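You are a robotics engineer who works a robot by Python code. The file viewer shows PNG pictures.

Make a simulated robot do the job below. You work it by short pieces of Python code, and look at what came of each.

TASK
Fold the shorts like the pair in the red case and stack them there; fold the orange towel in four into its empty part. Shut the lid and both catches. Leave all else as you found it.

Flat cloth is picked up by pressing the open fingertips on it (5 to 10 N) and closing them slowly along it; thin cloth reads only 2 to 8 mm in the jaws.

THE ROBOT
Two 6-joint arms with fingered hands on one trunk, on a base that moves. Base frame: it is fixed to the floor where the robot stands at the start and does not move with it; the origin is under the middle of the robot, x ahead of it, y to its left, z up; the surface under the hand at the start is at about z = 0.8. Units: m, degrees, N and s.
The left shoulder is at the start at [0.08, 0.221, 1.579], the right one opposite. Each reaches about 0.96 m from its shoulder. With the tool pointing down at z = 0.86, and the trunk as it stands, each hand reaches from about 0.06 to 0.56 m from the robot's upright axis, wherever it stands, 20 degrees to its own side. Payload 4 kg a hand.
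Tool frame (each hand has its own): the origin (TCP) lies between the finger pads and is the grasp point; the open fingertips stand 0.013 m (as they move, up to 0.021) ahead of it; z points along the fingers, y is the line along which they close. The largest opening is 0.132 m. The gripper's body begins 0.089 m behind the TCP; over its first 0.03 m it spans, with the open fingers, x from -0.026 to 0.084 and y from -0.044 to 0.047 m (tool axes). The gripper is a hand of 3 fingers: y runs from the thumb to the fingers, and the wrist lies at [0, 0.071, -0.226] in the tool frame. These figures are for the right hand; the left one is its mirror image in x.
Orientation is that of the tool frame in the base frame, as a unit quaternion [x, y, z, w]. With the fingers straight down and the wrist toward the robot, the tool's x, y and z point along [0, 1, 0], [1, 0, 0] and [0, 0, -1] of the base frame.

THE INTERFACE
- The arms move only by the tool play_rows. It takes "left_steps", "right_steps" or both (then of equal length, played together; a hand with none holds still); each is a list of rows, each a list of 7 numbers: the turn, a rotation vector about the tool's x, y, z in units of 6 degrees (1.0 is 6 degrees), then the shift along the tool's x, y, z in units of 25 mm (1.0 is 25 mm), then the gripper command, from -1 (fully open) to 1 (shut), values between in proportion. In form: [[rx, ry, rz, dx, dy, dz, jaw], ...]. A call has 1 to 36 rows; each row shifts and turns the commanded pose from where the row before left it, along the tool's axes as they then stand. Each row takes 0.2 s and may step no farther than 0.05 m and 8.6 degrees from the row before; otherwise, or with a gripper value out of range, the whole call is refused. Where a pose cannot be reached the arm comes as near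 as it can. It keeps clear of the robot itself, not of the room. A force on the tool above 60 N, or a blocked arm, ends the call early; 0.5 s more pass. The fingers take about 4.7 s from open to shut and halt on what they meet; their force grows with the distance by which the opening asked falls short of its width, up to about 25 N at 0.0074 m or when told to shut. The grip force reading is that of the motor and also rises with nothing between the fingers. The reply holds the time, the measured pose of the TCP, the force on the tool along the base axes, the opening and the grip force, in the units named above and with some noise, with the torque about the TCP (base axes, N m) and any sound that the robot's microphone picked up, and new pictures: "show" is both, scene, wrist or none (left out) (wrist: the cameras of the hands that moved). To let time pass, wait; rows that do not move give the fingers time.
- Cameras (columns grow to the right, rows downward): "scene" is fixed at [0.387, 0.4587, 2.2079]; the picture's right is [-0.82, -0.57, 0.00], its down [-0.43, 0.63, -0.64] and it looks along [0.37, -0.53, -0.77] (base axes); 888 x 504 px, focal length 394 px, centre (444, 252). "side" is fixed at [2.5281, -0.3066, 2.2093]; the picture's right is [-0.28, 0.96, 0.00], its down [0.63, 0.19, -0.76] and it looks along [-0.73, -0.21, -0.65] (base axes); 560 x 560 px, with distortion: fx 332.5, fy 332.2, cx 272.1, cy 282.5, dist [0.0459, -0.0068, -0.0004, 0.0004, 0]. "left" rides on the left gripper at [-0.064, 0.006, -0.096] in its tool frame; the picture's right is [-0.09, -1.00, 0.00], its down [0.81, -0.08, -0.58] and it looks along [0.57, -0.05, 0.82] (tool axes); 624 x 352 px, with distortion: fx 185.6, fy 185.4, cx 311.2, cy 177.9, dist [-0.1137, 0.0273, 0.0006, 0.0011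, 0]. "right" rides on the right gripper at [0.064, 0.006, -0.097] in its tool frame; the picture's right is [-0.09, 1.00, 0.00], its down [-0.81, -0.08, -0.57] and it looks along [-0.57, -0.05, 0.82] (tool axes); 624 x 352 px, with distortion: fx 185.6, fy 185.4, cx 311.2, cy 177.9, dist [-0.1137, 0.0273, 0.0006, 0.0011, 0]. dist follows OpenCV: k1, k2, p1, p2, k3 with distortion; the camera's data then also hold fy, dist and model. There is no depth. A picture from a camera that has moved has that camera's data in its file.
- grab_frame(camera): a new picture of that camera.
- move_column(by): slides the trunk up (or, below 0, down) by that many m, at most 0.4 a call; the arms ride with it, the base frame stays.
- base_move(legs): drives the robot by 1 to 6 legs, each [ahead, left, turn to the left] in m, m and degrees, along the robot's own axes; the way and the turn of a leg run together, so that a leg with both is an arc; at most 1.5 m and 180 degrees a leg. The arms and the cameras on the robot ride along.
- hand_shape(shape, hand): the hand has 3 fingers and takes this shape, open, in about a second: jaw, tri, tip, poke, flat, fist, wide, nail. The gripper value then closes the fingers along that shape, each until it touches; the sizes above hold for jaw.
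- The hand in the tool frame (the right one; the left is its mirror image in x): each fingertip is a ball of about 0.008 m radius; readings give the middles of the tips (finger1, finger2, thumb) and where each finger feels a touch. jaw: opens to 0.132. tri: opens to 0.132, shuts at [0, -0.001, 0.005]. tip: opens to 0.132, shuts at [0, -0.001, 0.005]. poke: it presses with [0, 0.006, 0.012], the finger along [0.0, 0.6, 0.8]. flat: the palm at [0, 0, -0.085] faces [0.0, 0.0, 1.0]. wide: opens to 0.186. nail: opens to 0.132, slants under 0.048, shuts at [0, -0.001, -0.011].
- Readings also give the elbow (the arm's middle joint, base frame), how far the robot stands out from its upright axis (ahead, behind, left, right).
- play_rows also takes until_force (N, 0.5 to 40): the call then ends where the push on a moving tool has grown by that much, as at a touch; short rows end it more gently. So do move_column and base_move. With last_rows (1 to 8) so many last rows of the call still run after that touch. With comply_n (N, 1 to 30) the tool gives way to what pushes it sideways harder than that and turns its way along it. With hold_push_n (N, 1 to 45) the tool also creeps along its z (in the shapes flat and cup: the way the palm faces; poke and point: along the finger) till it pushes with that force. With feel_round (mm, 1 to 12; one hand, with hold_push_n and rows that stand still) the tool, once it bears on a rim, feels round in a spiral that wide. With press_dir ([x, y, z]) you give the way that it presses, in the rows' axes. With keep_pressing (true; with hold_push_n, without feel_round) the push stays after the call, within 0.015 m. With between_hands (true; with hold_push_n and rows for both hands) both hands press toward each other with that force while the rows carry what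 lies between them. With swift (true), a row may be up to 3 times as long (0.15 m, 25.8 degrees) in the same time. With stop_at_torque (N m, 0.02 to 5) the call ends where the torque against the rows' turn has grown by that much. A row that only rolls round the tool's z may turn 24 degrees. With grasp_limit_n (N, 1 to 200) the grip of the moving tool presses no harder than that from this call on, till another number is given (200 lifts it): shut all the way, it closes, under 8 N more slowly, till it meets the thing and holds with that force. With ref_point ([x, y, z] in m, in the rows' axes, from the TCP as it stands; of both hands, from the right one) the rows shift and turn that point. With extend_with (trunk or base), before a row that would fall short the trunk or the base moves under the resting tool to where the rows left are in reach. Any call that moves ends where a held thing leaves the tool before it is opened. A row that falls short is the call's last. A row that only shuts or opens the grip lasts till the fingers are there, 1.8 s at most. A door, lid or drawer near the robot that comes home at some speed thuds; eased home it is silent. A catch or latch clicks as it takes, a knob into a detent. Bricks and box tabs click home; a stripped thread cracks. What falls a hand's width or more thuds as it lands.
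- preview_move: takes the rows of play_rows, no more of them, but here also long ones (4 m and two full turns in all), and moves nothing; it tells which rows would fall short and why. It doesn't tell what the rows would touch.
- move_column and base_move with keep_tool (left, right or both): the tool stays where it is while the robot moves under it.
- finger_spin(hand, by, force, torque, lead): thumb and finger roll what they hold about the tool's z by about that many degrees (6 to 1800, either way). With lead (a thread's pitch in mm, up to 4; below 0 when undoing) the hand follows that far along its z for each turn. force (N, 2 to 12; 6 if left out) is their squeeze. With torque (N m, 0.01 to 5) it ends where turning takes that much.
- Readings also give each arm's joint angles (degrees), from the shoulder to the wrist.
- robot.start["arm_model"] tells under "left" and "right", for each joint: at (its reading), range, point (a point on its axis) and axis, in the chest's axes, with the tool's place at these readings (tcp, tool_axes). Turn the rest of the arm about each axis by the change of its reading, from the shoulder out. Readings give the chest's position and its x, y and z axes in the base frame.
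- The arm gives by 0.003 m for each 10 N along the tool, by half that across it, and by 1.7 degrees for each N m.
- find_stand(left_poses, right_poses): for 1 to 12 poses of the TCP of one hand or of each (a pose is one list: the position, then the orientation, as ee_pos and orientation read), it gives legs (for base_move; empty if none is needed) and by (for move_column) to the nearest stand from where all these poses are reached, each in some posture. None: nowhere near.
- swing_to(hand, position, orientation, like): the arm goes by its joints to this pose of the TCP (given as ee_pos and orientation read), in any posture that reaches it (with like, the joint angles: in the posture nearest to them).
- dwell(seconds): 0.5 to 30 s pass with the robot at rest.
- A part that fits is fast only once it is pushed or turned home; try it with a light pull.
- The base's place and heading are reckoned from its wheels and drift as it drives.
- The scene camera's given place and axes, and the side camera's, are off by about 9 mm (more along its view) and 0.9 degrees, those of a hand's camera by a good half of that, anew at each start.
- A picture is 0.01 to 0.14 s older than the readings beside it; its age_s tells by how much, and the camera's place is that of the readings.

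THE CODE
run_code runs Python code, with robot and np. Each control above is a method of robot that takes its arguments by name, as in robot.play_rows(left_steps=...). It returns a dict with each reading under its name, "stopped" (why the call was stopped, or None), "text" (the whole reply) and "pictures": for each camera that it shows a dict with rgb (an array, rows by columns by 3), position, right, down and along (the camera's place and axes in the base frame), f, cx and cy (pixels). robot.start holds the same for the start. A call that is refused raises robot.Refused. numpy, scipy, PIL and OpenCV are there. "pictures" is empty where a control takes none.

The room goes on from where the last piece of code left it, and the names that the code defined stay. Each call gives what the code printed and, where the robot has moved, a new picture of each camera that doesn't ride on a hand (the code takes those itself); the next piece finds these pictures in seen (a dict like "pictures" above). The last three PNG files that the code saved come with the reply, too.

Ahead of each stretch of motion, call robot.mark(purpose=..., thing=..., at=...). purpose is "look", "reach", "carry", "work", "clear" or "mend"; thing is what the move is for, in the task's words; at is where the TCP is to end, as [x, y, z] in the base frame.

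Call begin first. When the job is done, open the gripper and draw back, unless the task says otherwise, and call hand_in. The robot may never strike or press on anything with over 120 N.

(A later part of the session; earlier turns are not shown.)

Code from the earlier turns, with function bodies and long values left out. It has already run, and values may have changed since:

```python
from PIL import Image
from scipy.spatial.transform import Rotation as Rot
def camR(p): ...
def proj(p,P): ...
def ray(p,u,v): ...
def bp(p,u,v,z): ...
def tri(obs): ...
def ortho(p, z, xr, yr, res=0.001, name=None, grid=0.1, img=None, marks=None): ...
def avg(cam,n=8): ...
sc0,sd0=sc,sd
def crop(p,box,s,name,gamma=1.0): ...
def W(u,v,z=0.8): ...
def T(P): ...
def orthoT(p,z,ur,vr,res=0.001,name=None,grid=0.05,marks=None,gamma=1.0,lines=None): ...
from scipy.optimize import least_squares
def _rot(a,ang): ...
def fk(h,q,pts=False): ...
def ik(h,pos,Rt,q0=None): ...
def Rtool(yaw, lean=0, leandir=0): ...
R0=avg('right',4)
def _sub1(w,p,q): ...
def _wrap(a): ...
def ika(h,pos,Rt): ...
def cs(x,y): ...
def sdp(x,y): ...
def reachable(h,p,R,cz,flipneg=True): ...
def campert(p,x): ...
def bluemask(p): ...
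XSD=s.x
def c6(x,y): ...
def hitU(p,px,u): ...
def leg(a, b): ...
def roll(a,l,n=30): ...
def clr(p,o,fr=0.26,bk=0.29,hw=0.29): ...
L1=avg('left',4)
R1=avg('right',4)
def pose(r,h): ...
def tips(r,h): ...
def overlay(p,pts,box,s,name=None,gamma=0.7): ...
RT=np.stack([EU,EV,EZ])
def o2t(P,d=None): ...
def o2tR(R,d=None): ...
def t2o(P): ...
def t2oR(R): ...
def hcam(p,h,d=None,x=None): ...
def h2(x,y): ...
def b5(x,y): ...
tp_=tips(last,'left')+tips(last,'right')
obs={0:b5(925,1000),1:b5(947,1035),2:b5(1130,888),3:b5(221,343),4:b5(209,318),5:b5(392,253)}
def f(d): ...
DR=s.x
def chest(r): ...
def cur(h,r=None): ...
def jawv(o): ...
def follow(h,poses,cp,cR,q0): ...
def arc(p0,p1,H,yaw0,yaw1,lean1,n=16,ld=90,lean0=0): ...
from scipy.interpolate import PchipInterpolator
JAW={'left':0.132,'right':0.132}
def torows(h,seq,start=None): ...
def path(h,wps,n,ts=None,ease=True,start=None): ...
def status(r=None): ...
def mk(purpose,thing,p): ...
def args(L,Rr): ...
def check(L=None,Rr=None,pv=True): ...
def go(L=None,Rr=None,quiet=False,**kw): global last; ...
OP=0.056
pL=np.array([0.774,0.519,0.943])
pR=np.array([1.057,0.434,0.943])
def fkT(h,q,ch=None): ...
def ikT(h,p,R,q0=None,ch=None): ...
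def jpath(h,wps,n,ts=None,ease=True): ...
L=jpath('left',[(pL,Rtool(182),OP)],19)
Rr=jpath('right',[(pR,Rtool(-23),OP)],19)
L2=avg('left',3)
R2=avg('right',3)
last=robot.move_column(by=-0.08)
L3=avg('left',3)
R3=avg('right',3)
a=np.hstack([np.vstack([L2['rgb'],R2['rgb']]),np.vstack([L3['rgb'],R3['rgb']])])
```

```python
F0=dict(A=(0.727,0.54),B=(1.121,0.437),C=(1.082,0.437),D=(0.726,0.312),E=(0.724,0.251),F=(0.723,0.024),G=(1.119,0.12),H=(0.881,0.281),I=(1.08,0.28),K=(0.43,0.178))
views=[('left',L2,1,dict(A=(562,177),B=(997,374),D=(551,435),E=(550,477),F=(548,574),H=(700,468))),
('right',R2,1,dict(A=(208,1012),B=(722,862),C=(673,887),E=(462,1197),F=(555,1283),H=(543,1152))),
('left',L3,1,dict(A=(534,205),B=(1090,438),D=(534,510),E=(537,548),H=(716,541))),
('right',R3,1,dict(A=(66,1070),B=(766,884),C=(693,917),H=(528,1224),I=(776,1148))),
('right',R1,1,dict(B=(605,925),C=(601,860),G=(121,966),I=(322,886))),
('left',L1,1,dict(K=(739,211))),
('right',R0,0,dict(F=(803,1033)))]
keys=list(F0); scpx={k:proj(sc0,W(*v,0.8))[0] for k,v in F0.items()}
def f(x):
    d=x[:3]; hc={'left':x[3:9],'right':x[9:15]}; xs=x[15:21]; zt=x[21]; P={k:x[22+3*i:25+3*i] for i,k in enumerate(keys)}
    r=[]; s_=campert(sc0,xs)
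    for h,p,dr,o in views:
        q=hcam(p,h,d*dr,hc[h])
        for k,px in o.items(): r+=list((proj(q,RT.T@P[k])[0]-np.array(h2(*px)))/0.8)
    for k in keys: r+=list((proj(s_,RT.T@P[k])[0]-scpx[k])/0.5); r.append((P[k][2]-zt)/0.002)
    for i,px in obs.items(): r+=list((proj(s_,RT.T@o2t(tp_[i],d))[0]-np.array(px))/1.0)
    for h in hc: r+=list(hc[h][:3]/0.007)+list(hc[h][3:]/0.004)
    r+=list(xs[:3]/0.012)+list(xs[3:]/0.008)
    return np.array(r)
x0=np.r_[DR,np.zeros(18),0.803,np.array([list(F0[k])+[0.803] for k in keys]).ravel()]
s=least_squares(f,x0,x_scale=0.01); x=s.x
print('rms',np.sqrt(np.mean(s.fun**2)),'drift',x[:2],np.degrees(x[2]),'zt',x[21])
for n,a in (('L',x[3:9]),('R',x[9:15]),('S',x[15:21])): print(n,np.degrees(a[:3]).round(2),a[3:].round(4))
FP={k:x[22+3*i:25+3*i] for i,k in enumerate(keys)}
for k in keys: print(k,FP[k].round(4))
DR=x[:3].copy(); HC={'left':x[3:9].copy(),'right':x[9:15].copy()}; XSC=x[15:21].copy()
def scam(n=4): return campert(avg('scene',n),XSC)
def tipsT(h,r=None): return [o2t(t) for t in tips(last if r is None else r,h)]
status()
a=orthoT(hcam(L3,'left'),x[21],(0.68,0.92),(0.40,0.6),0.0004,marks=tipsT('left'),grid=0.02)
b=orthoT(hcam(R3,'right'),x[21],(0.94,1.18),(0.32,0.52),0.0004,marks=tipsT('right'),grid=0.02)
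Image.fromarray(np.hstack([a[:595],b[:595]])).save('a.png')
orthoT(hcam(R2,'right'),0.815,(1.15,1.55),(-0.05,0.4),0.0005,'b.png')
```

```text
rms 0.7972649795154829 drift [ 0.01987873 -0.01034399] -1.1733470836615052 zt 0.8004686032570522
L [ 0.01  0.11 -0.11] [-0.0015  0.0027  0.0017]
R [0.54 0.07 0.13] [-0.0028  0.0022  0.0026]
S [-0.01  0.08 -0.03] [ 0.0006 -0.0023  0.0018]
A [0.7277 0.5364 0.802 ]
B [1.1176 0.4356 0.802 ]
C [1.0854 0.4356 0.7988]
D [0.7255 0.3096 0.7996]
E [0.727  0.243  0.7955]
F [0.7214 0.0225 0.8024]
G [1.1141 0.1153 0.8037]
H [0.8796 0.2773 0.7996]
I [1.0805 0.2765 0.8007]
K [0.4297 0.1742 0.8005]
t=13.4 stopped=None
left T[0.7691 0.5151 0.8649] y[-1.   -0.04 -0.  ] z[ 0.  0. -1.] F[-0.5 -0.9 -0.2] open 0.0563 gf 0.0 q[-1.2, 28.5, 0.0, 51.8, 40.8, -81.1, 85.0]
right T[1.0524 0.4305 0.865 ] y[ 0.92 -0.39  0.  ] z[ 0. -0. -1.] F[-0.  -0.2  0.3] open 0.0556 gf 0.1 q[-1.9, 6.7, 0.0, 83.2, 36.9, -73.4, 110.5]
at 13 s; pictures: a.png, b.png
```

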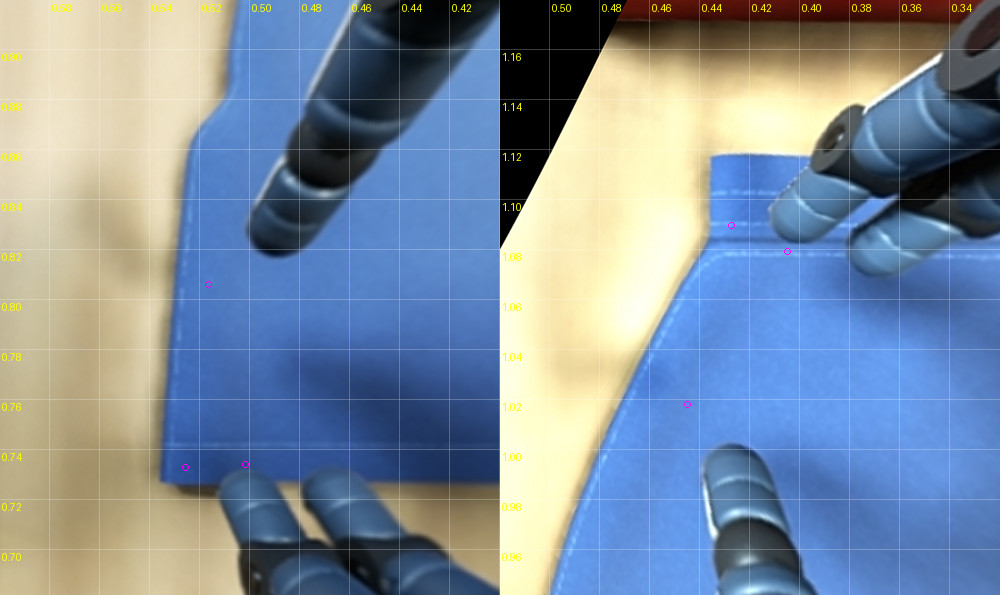

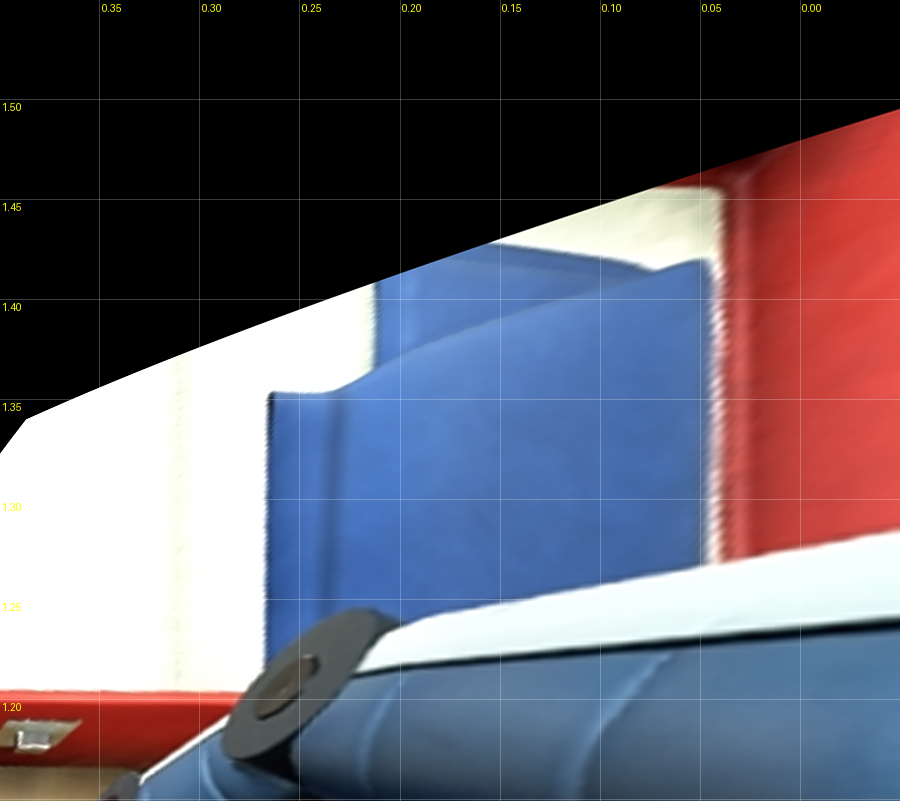

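```python
for lean in (25,35,45):
    a=[(p,R,0.0) for p,R in arc((0.802,0.516,0.815),(0.802,0.043,0.822),0.19,182,178,lean,n=24)]
    b=[(p,R,0.0) for p,R in arc((1.027,0.441,0.815),(1.027,0.115,0.822),0.13,-23,15,lean,n=24)]
    print(lean); check(a,b)
print(follow('left',[(p,R) for p,R,o in a],*chest(last),last['left_joint angles'])[::3])
```

```text
25
left margin [25, 41, 37, 33, 29, 26, 24, 22, 20, 19, 18, 19, 18, 14, 11, 9, 9, 9, 11, 13, 12, 12, 13, -4, -13] maxstep mm 60 deg 1.1 dq 144.0 qend [-120.  -48.    0.  110.  127.   46.   50.]
right margin [52, 50, 48, 46, 44, 42, 40, 38, 36, 35, 31, 28, 25, 23, 21, 20, 19, 20, 20, 22, 23, 22, 22, 22, 23] maxstep mm 57 deg 2.7 dq 5.0 qend [-38. -43.   0. 111.  36. -39.  83.]
left hand would fall short: row 23, 24, 25 (row 23: joint 6 at its end (1 is at the shoulder); short by 0.009 m and 1.0 degrees; no clear posture reaches the last pose from here; it does with the base 0.0 m ahead and 0.1 to the left; it does with the tool turned by [-6.0, -12.0, -6.0] degrees about the base axes; with extend_with the robot looks for a place from which the rows are in reach)
35
left margin [25, 41, 37, 33, 30, 28, 25, 24, 23, 22, 22, 21, 16, 13, 10, 9, 8, 10, 12, 11, 11, -16, -32, -40, -44] maxstep mm 60 deg 1.5 dq 129.0 qend [-151.  -43.    0.  106.  127.   75.   65.]
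right margin [52, 50, 48, 47, 45, 43, 42, 41, 38, 34, 30, 27, 24, 22, 20, 19, 19, 20, 21, 21, 20, 19, 20, 20, 22] maxstep mm 57 deg 2.9 dq 14.0 qend [-63. -44.   0. 108.  -1. -20. 128.]
left hand would fall short: row 21, 22, 23, 24, 25 (row 21: joint 6 at its end (1 is at the shoulder); short by 0.006 m and 0.0 degrees; no clear posture reaches the last pose from here; it does with the base -0.071 m ahead and 0.071 to the left; it does with the tool turned by [-6.0, -11.0, -9.0] degrees about the base axes; with extend_with the robot looks for a place from which the rows are in reach)
45
left margin [25, 41, 37, 34, 31, 29, 27, 26, 25, 25, 25, 20, 15, 12, 10, 9, 9, 11, 10, 8, -27, -42, -49, -53, -54] maxstep mm 60 deg 1.9 dq 123.0 qend [-161.  -37.    0.   99.  128.   89.   65.]
right margin [52, 50, 49, 48, 47, 45, 44, 41, 37, 33, 29, 26, 23, 21, 20, 19, 20, 21, 20, 18, 18, 18, -1, 3, 8] maxstep mm 57 deg 3.1 dq 341.0 qend [ -99.  -43.    0.  103.  -60.  -38. -158.]
left hand would fall short: row 20, 21, 22, 23, 24, 25 (row 20: joint 6 at its end (1 is at the shoulder); short by 0.01 m and 1.0 degrees; no clear posture reaches the last pose from here; it does with the base -0.071 m ahead and 0.071 to the left; it does with the tool turned by [-5.0, -9.0, -11.0] degrees about the base axes; with extend_with the robot looks for a place from which the rows are in reach)
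right hand would fall short: row 24, 25 (row 24: joint 6 at its end (1 is at the shoulder); short by 0.016 m and 2.0 degrees; another posture of the arm reaches the last pose; with extend_with the robot looks for a place from which the rows are in reach)
[(array([ -4.62522908,  37.07642345,   0.        ,  27.33997797,
        43.90168907, -67.53284507,  76.44426989]), np.float64(25.339977972138314)), (array([ -4.86104202,  20.69279532,   0.        ,  67.42580504,
        40.12485963, -80.92097389,  89.1202766 ]), np.float64(34.079026114590235)), (array([ -5.40646817,   8.67173515,   0.        ,  93.91026156,
        39.12879699, -87.69487513,  94.85319428]), np.float64(27.305124874819953)), (array([ -6.50990136,  -4.88018231,   0.        , 115.74327939,
        38.38157564, -89.6094046 ,  96.75735278]), np.float64(25.39059539814572)), (array([ -8.90011207, -22.03456532,   0.        , 131.79619559,
        37.1764223 , -83.56130832,  93.6721885 ]), np.float64(15.203804408215262)), (array([-15.5672801 , -42.02618269,   0.        , 138.33824985,
        36.41275515, -65.08265904,  86.54586236]), np.float64(8.661750147107)), (array([-54.12267395, -55.65944236,   0.        , 132.97184568,
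         7.7788143 , -27.8114721 , 123.40263273]), np.float64(10.34055764385073)), (array([-148.9825704 ,  -48.25701247,    0.        ,  118.6290693 ,
        126.42093769,   81.04004993,   55.1149777 ]), np.float64(-41.98257039663093)), (array([-161.39728424,  -37.42915908,    0.        ,   99.28690728,
        128.2970387 ,   88.71547885,   65.25084668]), np.float64(-54.397284236738756))]
at 13 s; pictures: scene, side
```

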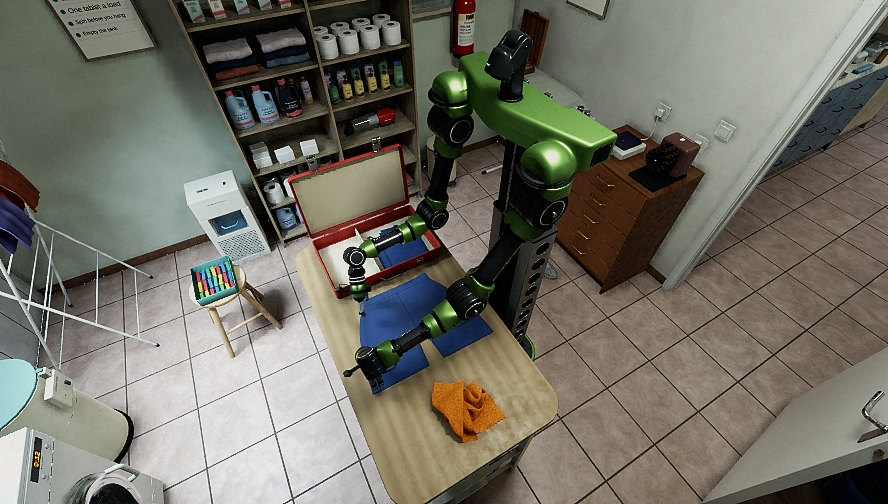

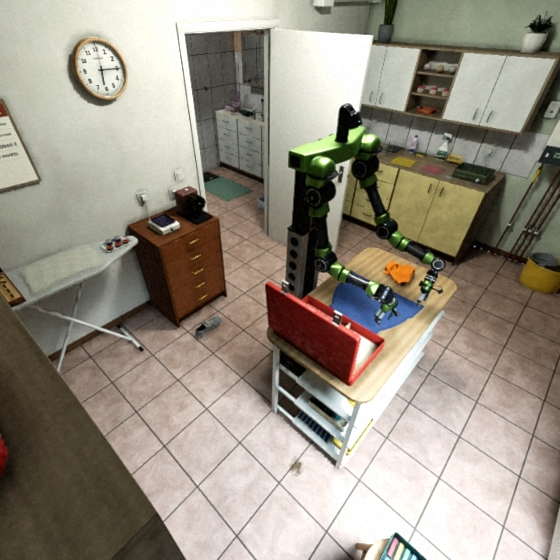

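```python
ZT=0.8005
pL=np.array([0.774,0.515,ZT+0.018]); pR=np.array([1.053,0.431,ZT+0.018])
mk('reach','the shorts',pL)
go(path('left',[(pL,Rtool(182),None)],4),path('right',[(pR,Rtool(-23),None)],4))
def pinch_rows(o0,shift,n=12,pre=3,post=4):
    rows=[[0,0,0,0,0,0,jawv(o0)]]*pre
    for i in range(n):
        o=o0*(1-(i+1)/n)
        if o<0.011: o=0
        rows.append([0,0,0,0,shift/n/0.025,0,jawv(o)])
    return rows+[[0,0,0,0,0,0,1.0]]*post
mk('work','the shorts',pL+[0.028,0,-0.003])
rows=pinch_rows(OP,-0.026)
last=robot.play_rows(left_steps=rows,right_steps=rows,hold_push_n=7); JAW={'left':0,'right':0}
status(); print(last['left_fingertips'],last['right_fingertips'])
def hands(name='a.png',g=0.9,n=2):
    global LL,RR
    LL=avg('left',n);RR=avg('right',n); crop(np.vstack([LL['rgb'],RR['rgb']]),(0,0,624,704),2,name,g)
hands()
```

```text
t=14.7 stopped=None
left T[0.774  0.5154 0.8175] y[-1.   -0.03 -0.  ] z[ 0.  0. -1.] F[-0.3  0.3  0.7] open 0.0563 gf 0.2 q[-1.7, 34.2, 0.0, 33.4, 42.8, -71.8, 76.4]
right T[1.0537 0.4314 0.8186] y[ 0.92 -0.39  0.  ] z[ 0. -0. -1.] F[ 0.  -0.5  1.1] open 0.0556 gf 0.1 q[-1.7, 8.2, 0.0, 73.5, 38.8, -67.0, 105.0]
left joints allow a turn about the tool's z of: [10.0, -70.0]
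right joints allow a turn about the tool's z of: [50.0, -300.0]
t=18.9 stopped=None
left T[0.7998 0.5173 0.813 ] y[-1.   -0.03  0.  ] z[-0.  0. -1.] F[-2.4  0.5  7.3] open 0.0115 gf 24.9 q[-4.6, 37.0, 0.0, 27.4, 43.6, -67.5, 76.3]
right T[1.0298 0.4418 0.8125] y[ 0.92 -0.39  0.  ] z[ 0.  0. -1.] F[ 1.8 -1.7  6.8] open 0.0098 gf 25.2 q[-4.8, 10.8, 0.0, 68.9, 38.6, -63.5, 106.3]
left_mean force: [-1.96, 1.25, 7.63]
right_mean force: [1.3, -2.57, 7.24]
left joints allow a turn about the tool's z of: [0.0, -70.0]
right joints allow a turn about the tool's z of: [40.0, -300.0]
[[-0.0117, 0.0066, 0.0026], [0.0116, 0.0077, 0.0018], [-0.0002, -0.0052, -0.001]] [[0.0127, 0.0086, 0.0028], [-0.0109, 0.0035, 0.0023], [0.0003, -0.0031, -0.0018]]
at 19 s; pictures: scene, side, a.png
```

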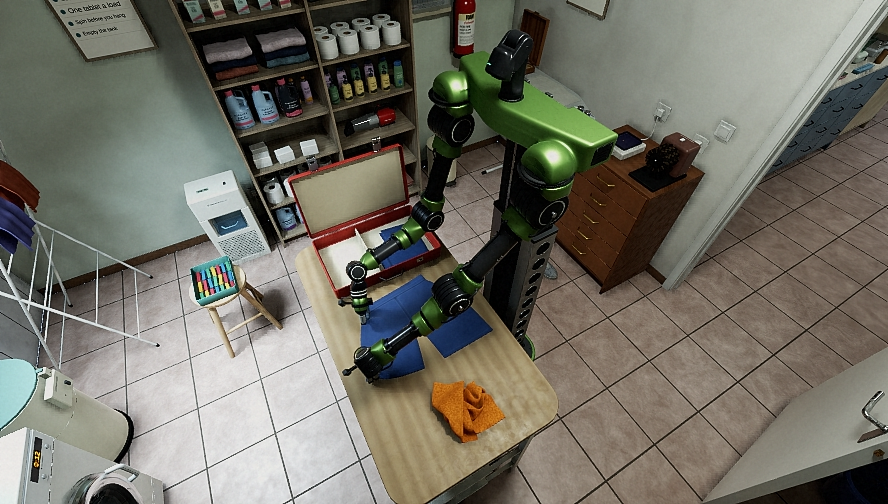

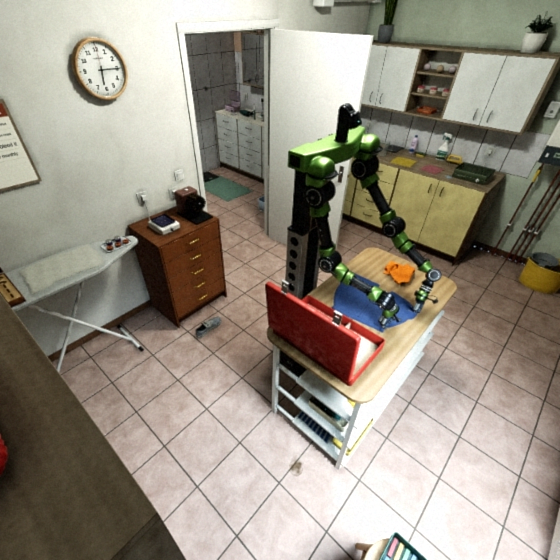

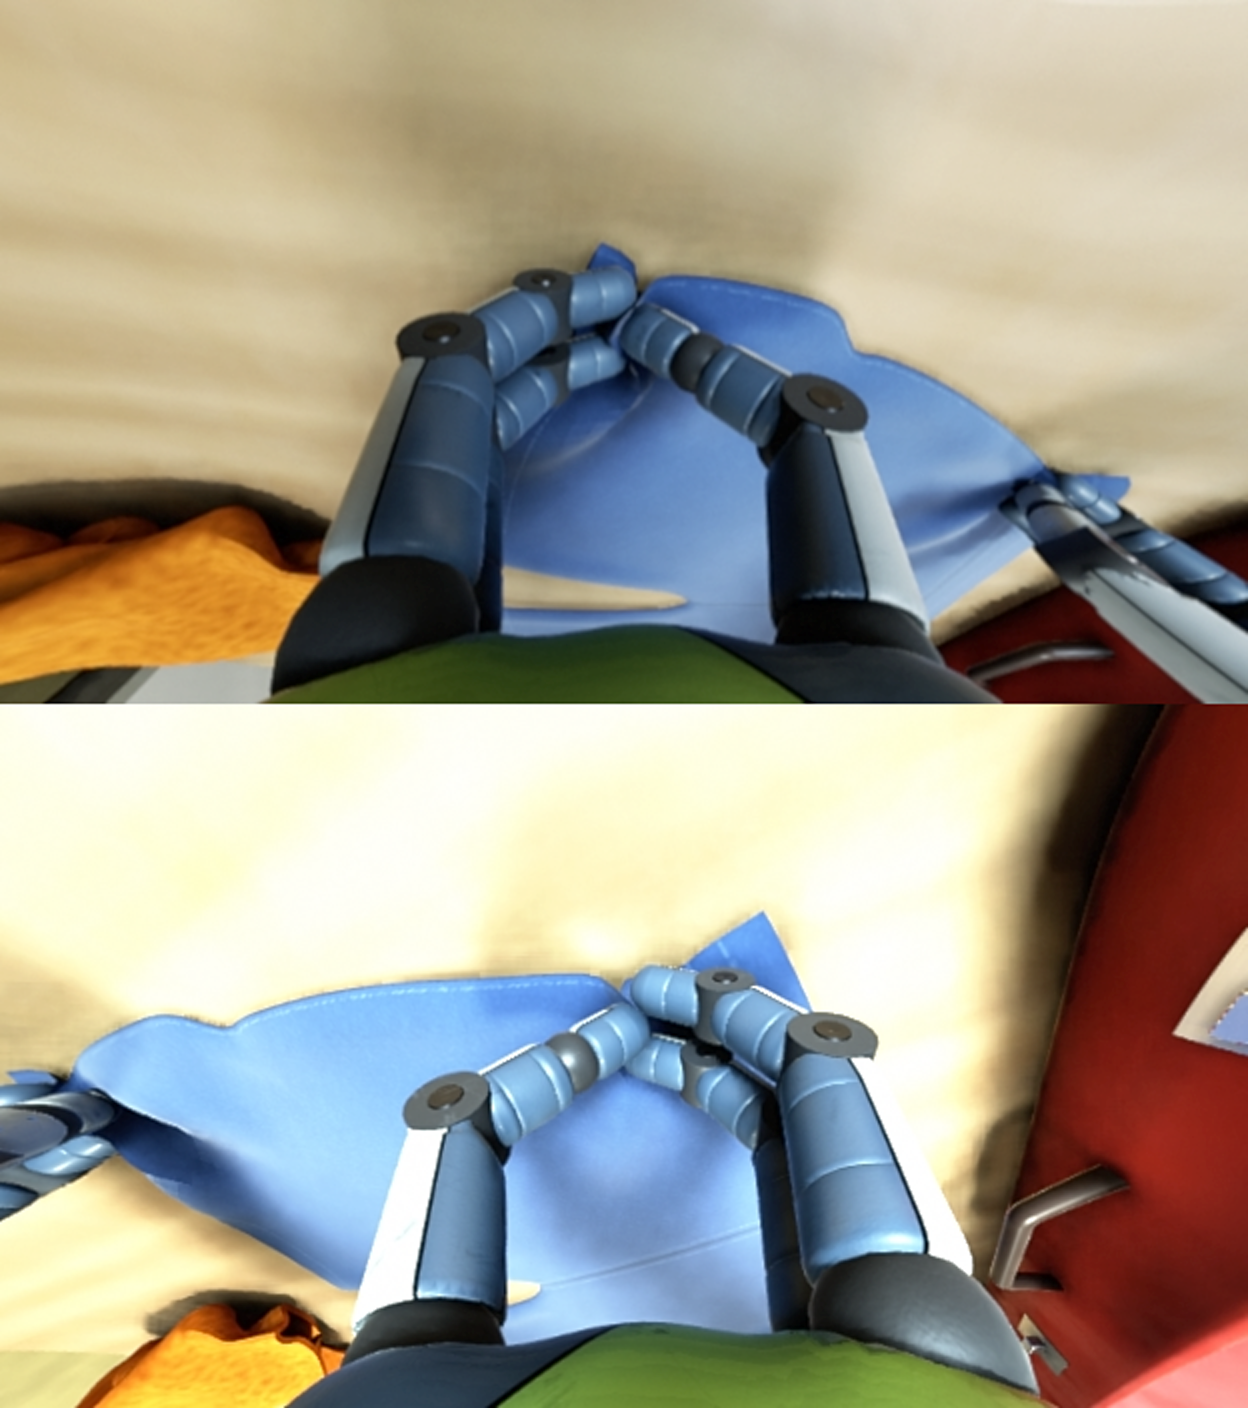

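```python
L=path('left',[((0.803,0.495,0.875),Rtool(182,2,90),0),((0.805,0.44,0.96),Rtool(181,7,90),0),((0.806,0.365,1.005),Rtool(180,14,90),0)],13)
Rr=path('right',[((1.026,0.428,0.855),Rtool(-21,2,90),0),((1.022,0.40,0.905),Rtool(-16,7,90),0),((1.02,0.362,0.935),Rtool(-9,14,90),0)],13)
check(L,Rr)
mk('work','the shorts',L[-1][0])
go(L,Rr); hands()
def look(box=(290,180,570,470),s=4,name='b.png',g=0.8):
    global SC,SD
    SC=scam(3); SD=campert(avg('side',3),XSD)
    a=crop(SC,box,s,'tmp.jpg',g); b=crop(SD,(310,225,460,360),5,'tmp.jpg',0.9)
    H=max(a.shape[0],b.shape[0]); o=np.zeros((H,a.shape[1]+b.shape[1],3),np.uint8); o[:a.shape[0],:a.shape[1]]=a; o[:b.shape[0],a.shape[1]:]=b
    Image.fromarray(o).save(name)
look(s=3)
```

```text
left margin [33, 41, 37, 34, 31, 28, 25, 23, 22, 21, 21, 21, 21] maxstep mm 26 deg 1.8 dq 10.0 qend [ -7.  -3.   0. 116.  39. -94. 100.]
right margin [51, 50, 48, 46, 45, 43, 42, 40, 40, 39, 39, 39, 37] maxstep mm 16 deg 2.5 dq 4.0 qend [ -8.  -9.   0. 110.  37. -76. 103.]
every row is in reach
t=22.2 stopped=None
left T[0.8069 0.3641 1.0033] y[-1. -0.  0.] z[-0.    0.24 -0.97] F[-0.3  1.4 -0.5] open 0.0115 gf 25.0 q[-7.4, -3.4, 0.0, 116.9, 38.4, -94.0, 100.5]
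right T[1.0195 0.362  0.9316] y[ 0.99 -0.15 -0.04] z[ 0.    0.24 -0.97] F[-0.6  0.7 -0.9] open 0.0084 gf 25.6 q[-8.0, -9.2, 0.0, 109.8, 36.6, -75.6, 102.3]
left joints allow a turn about the tool's z of: [30.0, -60.0]
right joints allow a turn about the tool's z of: [50.0, -60.0]
at 23 s; pictures: scene, side, a.png, b.png
```

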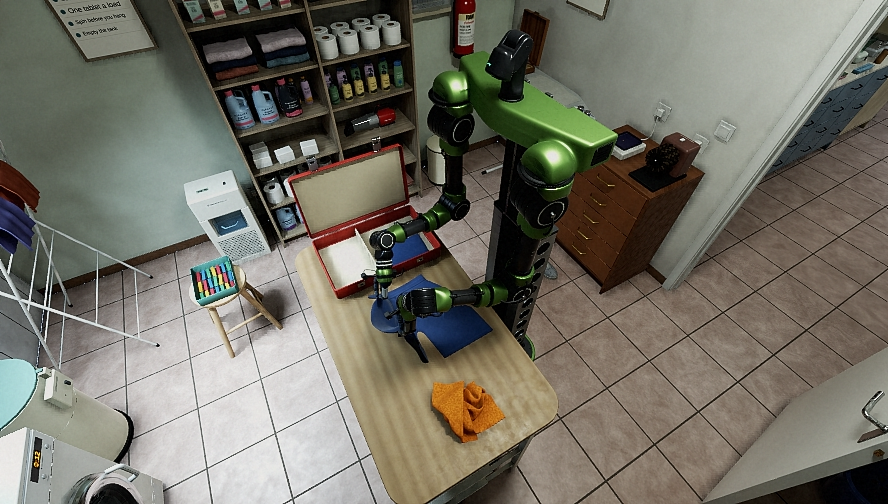

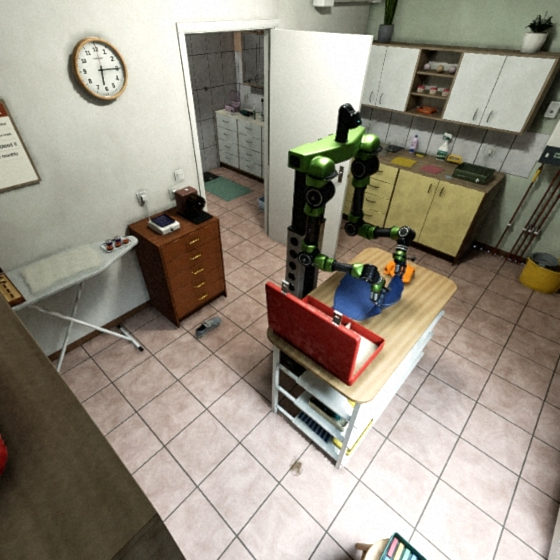

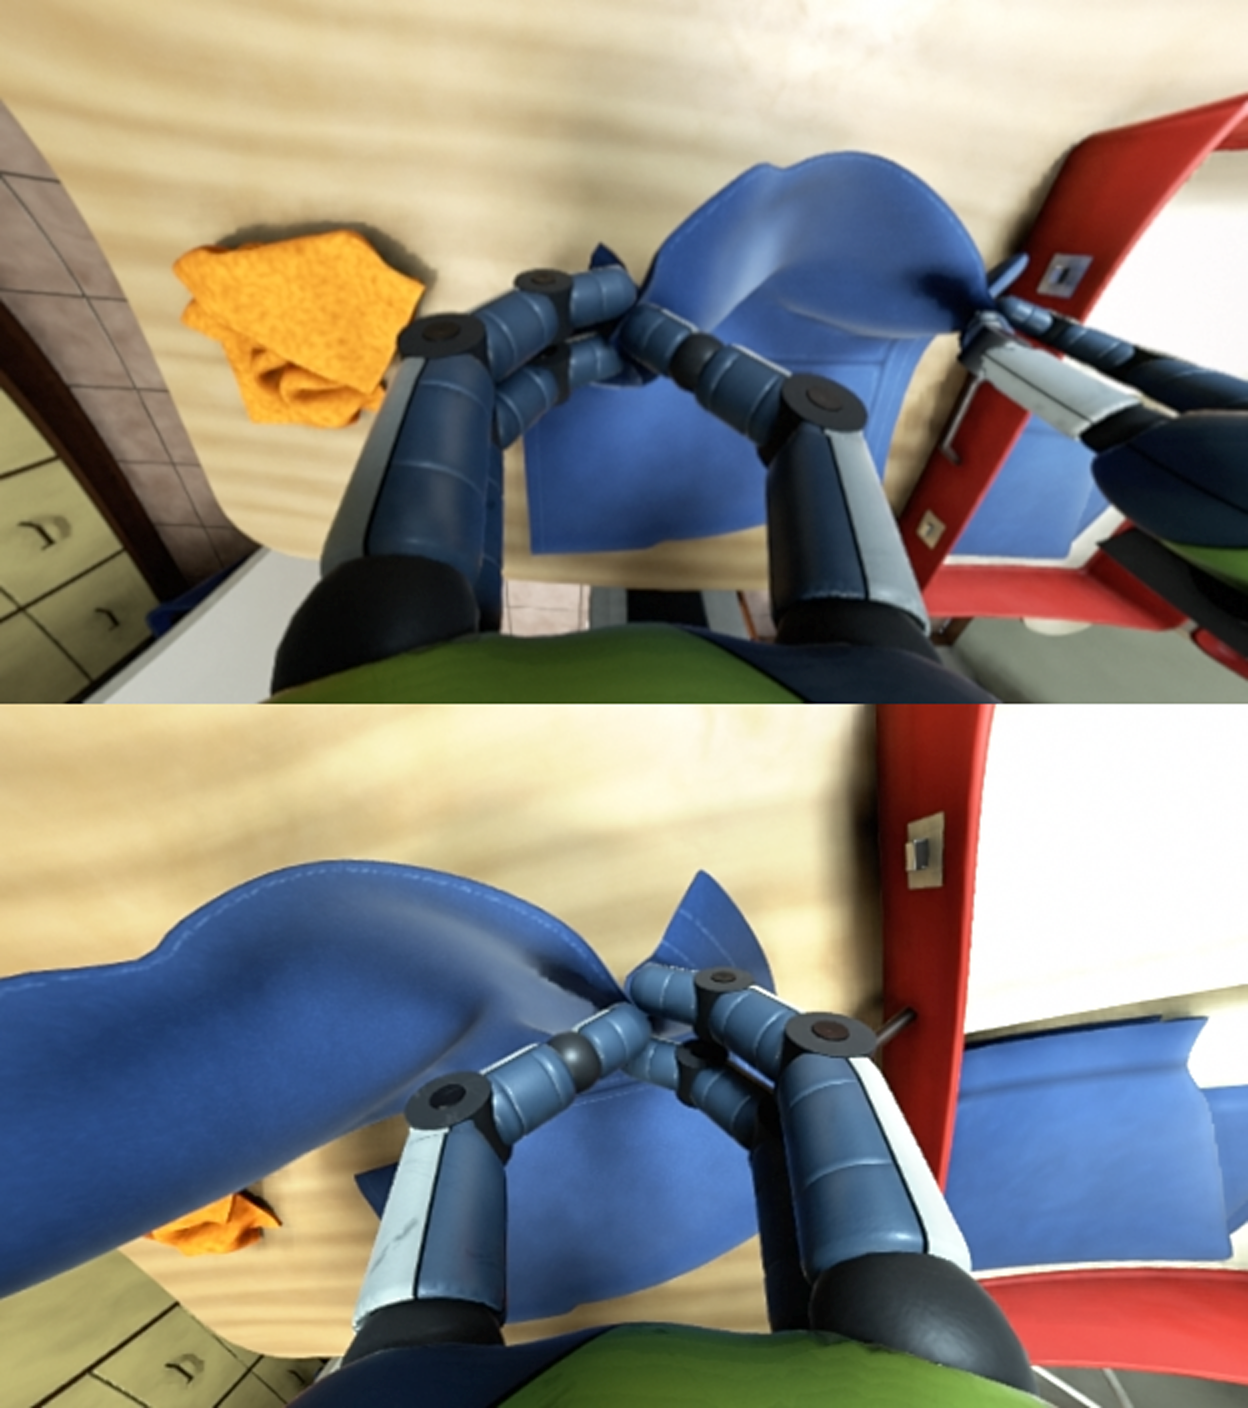

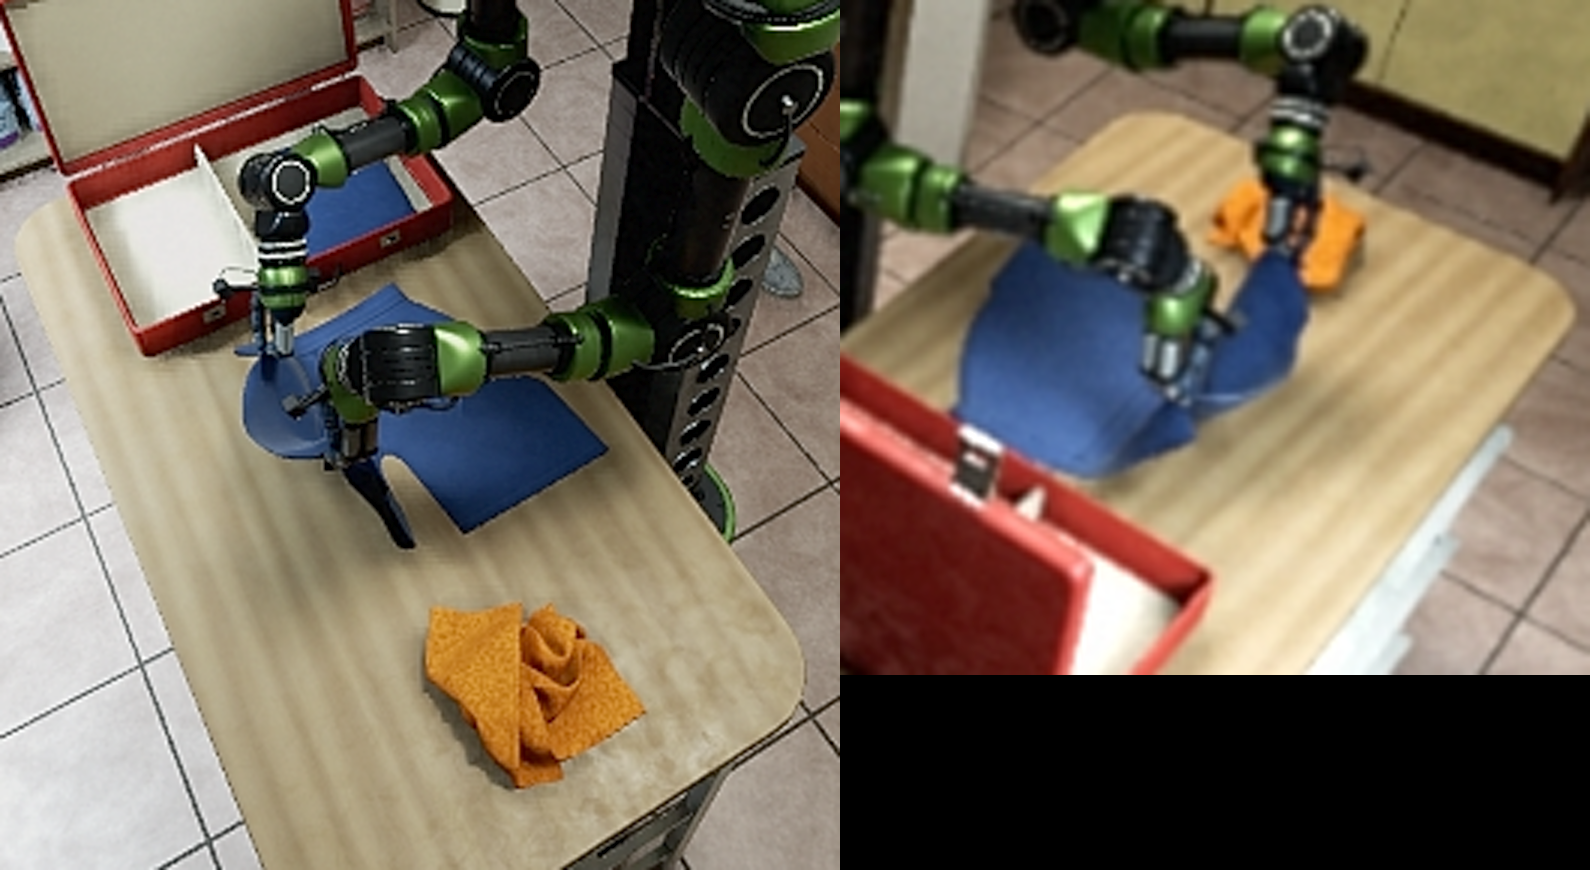

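```python
def triT(obs_):
    X,e=tri(obs_); return T(X).round(4),np.round(e,4)
lc,rc=hcam(LL,'left'),hcam(RR,'right')
N,e=triT([(lc,*h2(775,168)),(rc,*h2(155,957))]); print('notch',N,e)
print('waist corner',triT([(lc,*h2(1027,255)),(rc,*h2(702,870))]))
# edge curve by epipolar matching
le=[(645,290),(660,250),(690,213),(725,185),(755,165),(775,168),(810,156),(850,152),(890,163),(930,192),(960,232),(980,270),(992,300)]
re=np.array([(0,980),(60,971),(120,965),(155,957),(185,922),(240,890),(300,866),(350,859),(420,868),(480,888),(540,917),(590,957),(625,1000)],float)
rs=np.array([np.interp(np.linspace(0,len(re)-1,200),np.arange(len(re)),re[:,k]) for k in (0,1)]).T
pts=[]
for p in le:
    c=[tri([(lc,*h2(*p)),(rc,*h2(*q))]) for q in rs]; i=int(np.argmin([e[0] for X,e in c])); print(p,rs[i].round(),T(c[i][0]).round(3),round(c[i][1][0],4))
print(tipsT('left'),tipsT('right'))
orthoT(SC,ZT,(0.6,1.25),(-0.05,0.6),0.0007,'a.png',lines=[[FP[k] for k in 'GBCADHEF']])
```

```text
notch [0.8699 0.4274 0.9333] [0.0002 0.0002]
waist corner (array([1.0527, 0.4059, 0.9041]), array([0.0005, 0.0005]))
(645, 290) [ 625. 1000.] [ 0.912  0.176 -0.045] 0.0018
(660, 250) [593. 961.] [0.904 0.332 0.275] 0.0008
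(690, 213) [553. 927.] [0.909 0.41  0.541] 0.0001
(725, 185) [504. 900.] [0.912 0.44  0.697] 0.0001
(755, 165) [457. 880.] [0.913 0.451 0.778] 0.0002
(775, 168) [122. 965.] [0.867 0.426 0.94 ] 0.0
(810, 156) [400. 865.] [0.922 0.449 0.855] 0.0
(850, 152) [335. 861.] [0.923 0.446 0.9  ] 0.0
(890, 163) [284. 873.] [0.928 0.438 0.929] 0.0
(930, 192) [183. 925.] [0.926 0.423 0.961] 0.0
(960, 232) [497. 896.] [0.988 0.413 0.918] 0.0
(980, 270) [568. 939.] [1.007 0.395 0.921] 0.0001
(992, 300) [610. 982.] [1.017 0.379 0.926] 0.0
[array([0.80022547, 0.37606832, 1.00353157]), array([0.79917531, 0.35323082, 0.99883205]), array([0.8120555 , 0.36407291, 1.0043129 ])] [array([1.02997108, 0.37355847, 0.93159832]), array([1.01986526, 0.35089093, 0.92871645]), array([1.01717004, 0.36146365, 0.9345494 ])]
at 23 s; pictures: a.png
```

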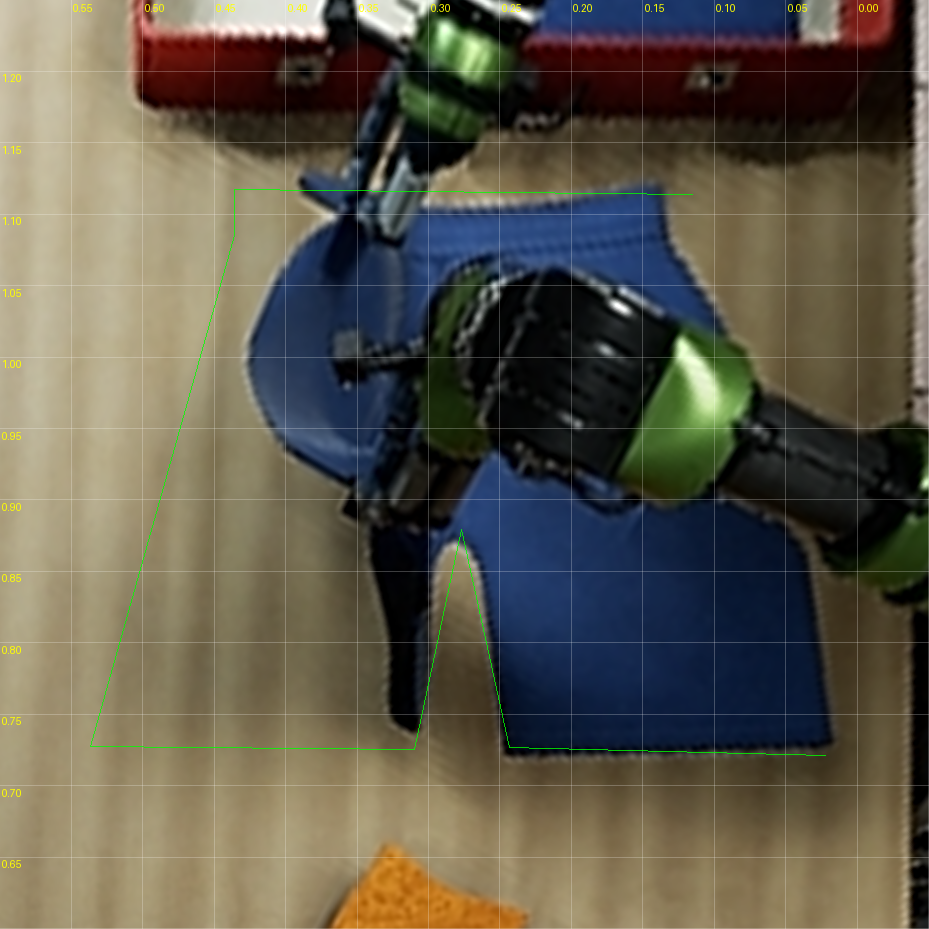

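```python
L=path('left',[((0.774,0.352,1.005),Rtool(180,32,90),0)],6)
Rr=path('right',[((1.047,0.352,0.918),Rtool(0,32,90),0)],6)
check(L,Rr)
mk('work','the shorts',(0.774,0.19,1.005))
go(L,Rr); hands('c.png')
last=robot.base_move(legs=[[-0.16,0,0]]); status(); print(chest(last)[0]); hands(); look(s=3)
```

```text
left margin [23, 25, 26, 24, 23, 23] maxstep mm 7 deg 3.8 dq 4.0 qend [ -2. -16.   0. 124.  41. -79.  81.]
right margin [37, 36, 36, 35, 35, 35] maxstep mm 7 deg 4.2 dq 6.0 qend [ -4. -19.   0. 112.  42. -64.  75.]
every row is in reach
t=24.8 stopped=None
left T[0.7741 0.3518 1.0048] y[-1.  0. -0.] z[ 0.    0.53 -0.85] F[-0.1  1.3 -0.5] open 0.0109 gf 25.9 q[-2.0, -17.1, 0.0, 124.6, 40.9, -78.4, 80.6]
right T[1.0466 0.3521 0.9179] y[ 1.   -0.01 -0.  ] z[ 0.    0.53 -0.85] F[-1.6  1.  -0.2] open 0.0084 gf 25.0 q[-4.2, -19.4, 0.0, 112.0, 41.8, -63.8, 75.0]
left joints allow a turn about the tool's z of: [60.0, -60.0]
right joints allow a turn about the tool's z of: [50.0, -280.0]
t=26.9 stopped=None
left T[0.7784 0.194  1.0037] y[-1. -0. -0.] z[ 0.    0.53 -0.85] F[-0.5  1.3 -0.4] open 0.0095 gf 25.4 q[-1.8, -17.0, 0.0, 124.6, 41.0, -78.5, 80.5]
right T[1.0517 0.194  0.9168] y[ 1. -0. -0.] z[ 0.    0.53 -0.85] F[-1.1  1.1 -0.6] open 0.0084 gf 25.3 q[-4.2, -19.5, 0.0, 112.0, 41.9, -63.6, 74.8]

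[ 0.92916289 -0.26298426  1.4986    ]
at 28 s; pictures: scene, side, c.png, a.png, b.png
```

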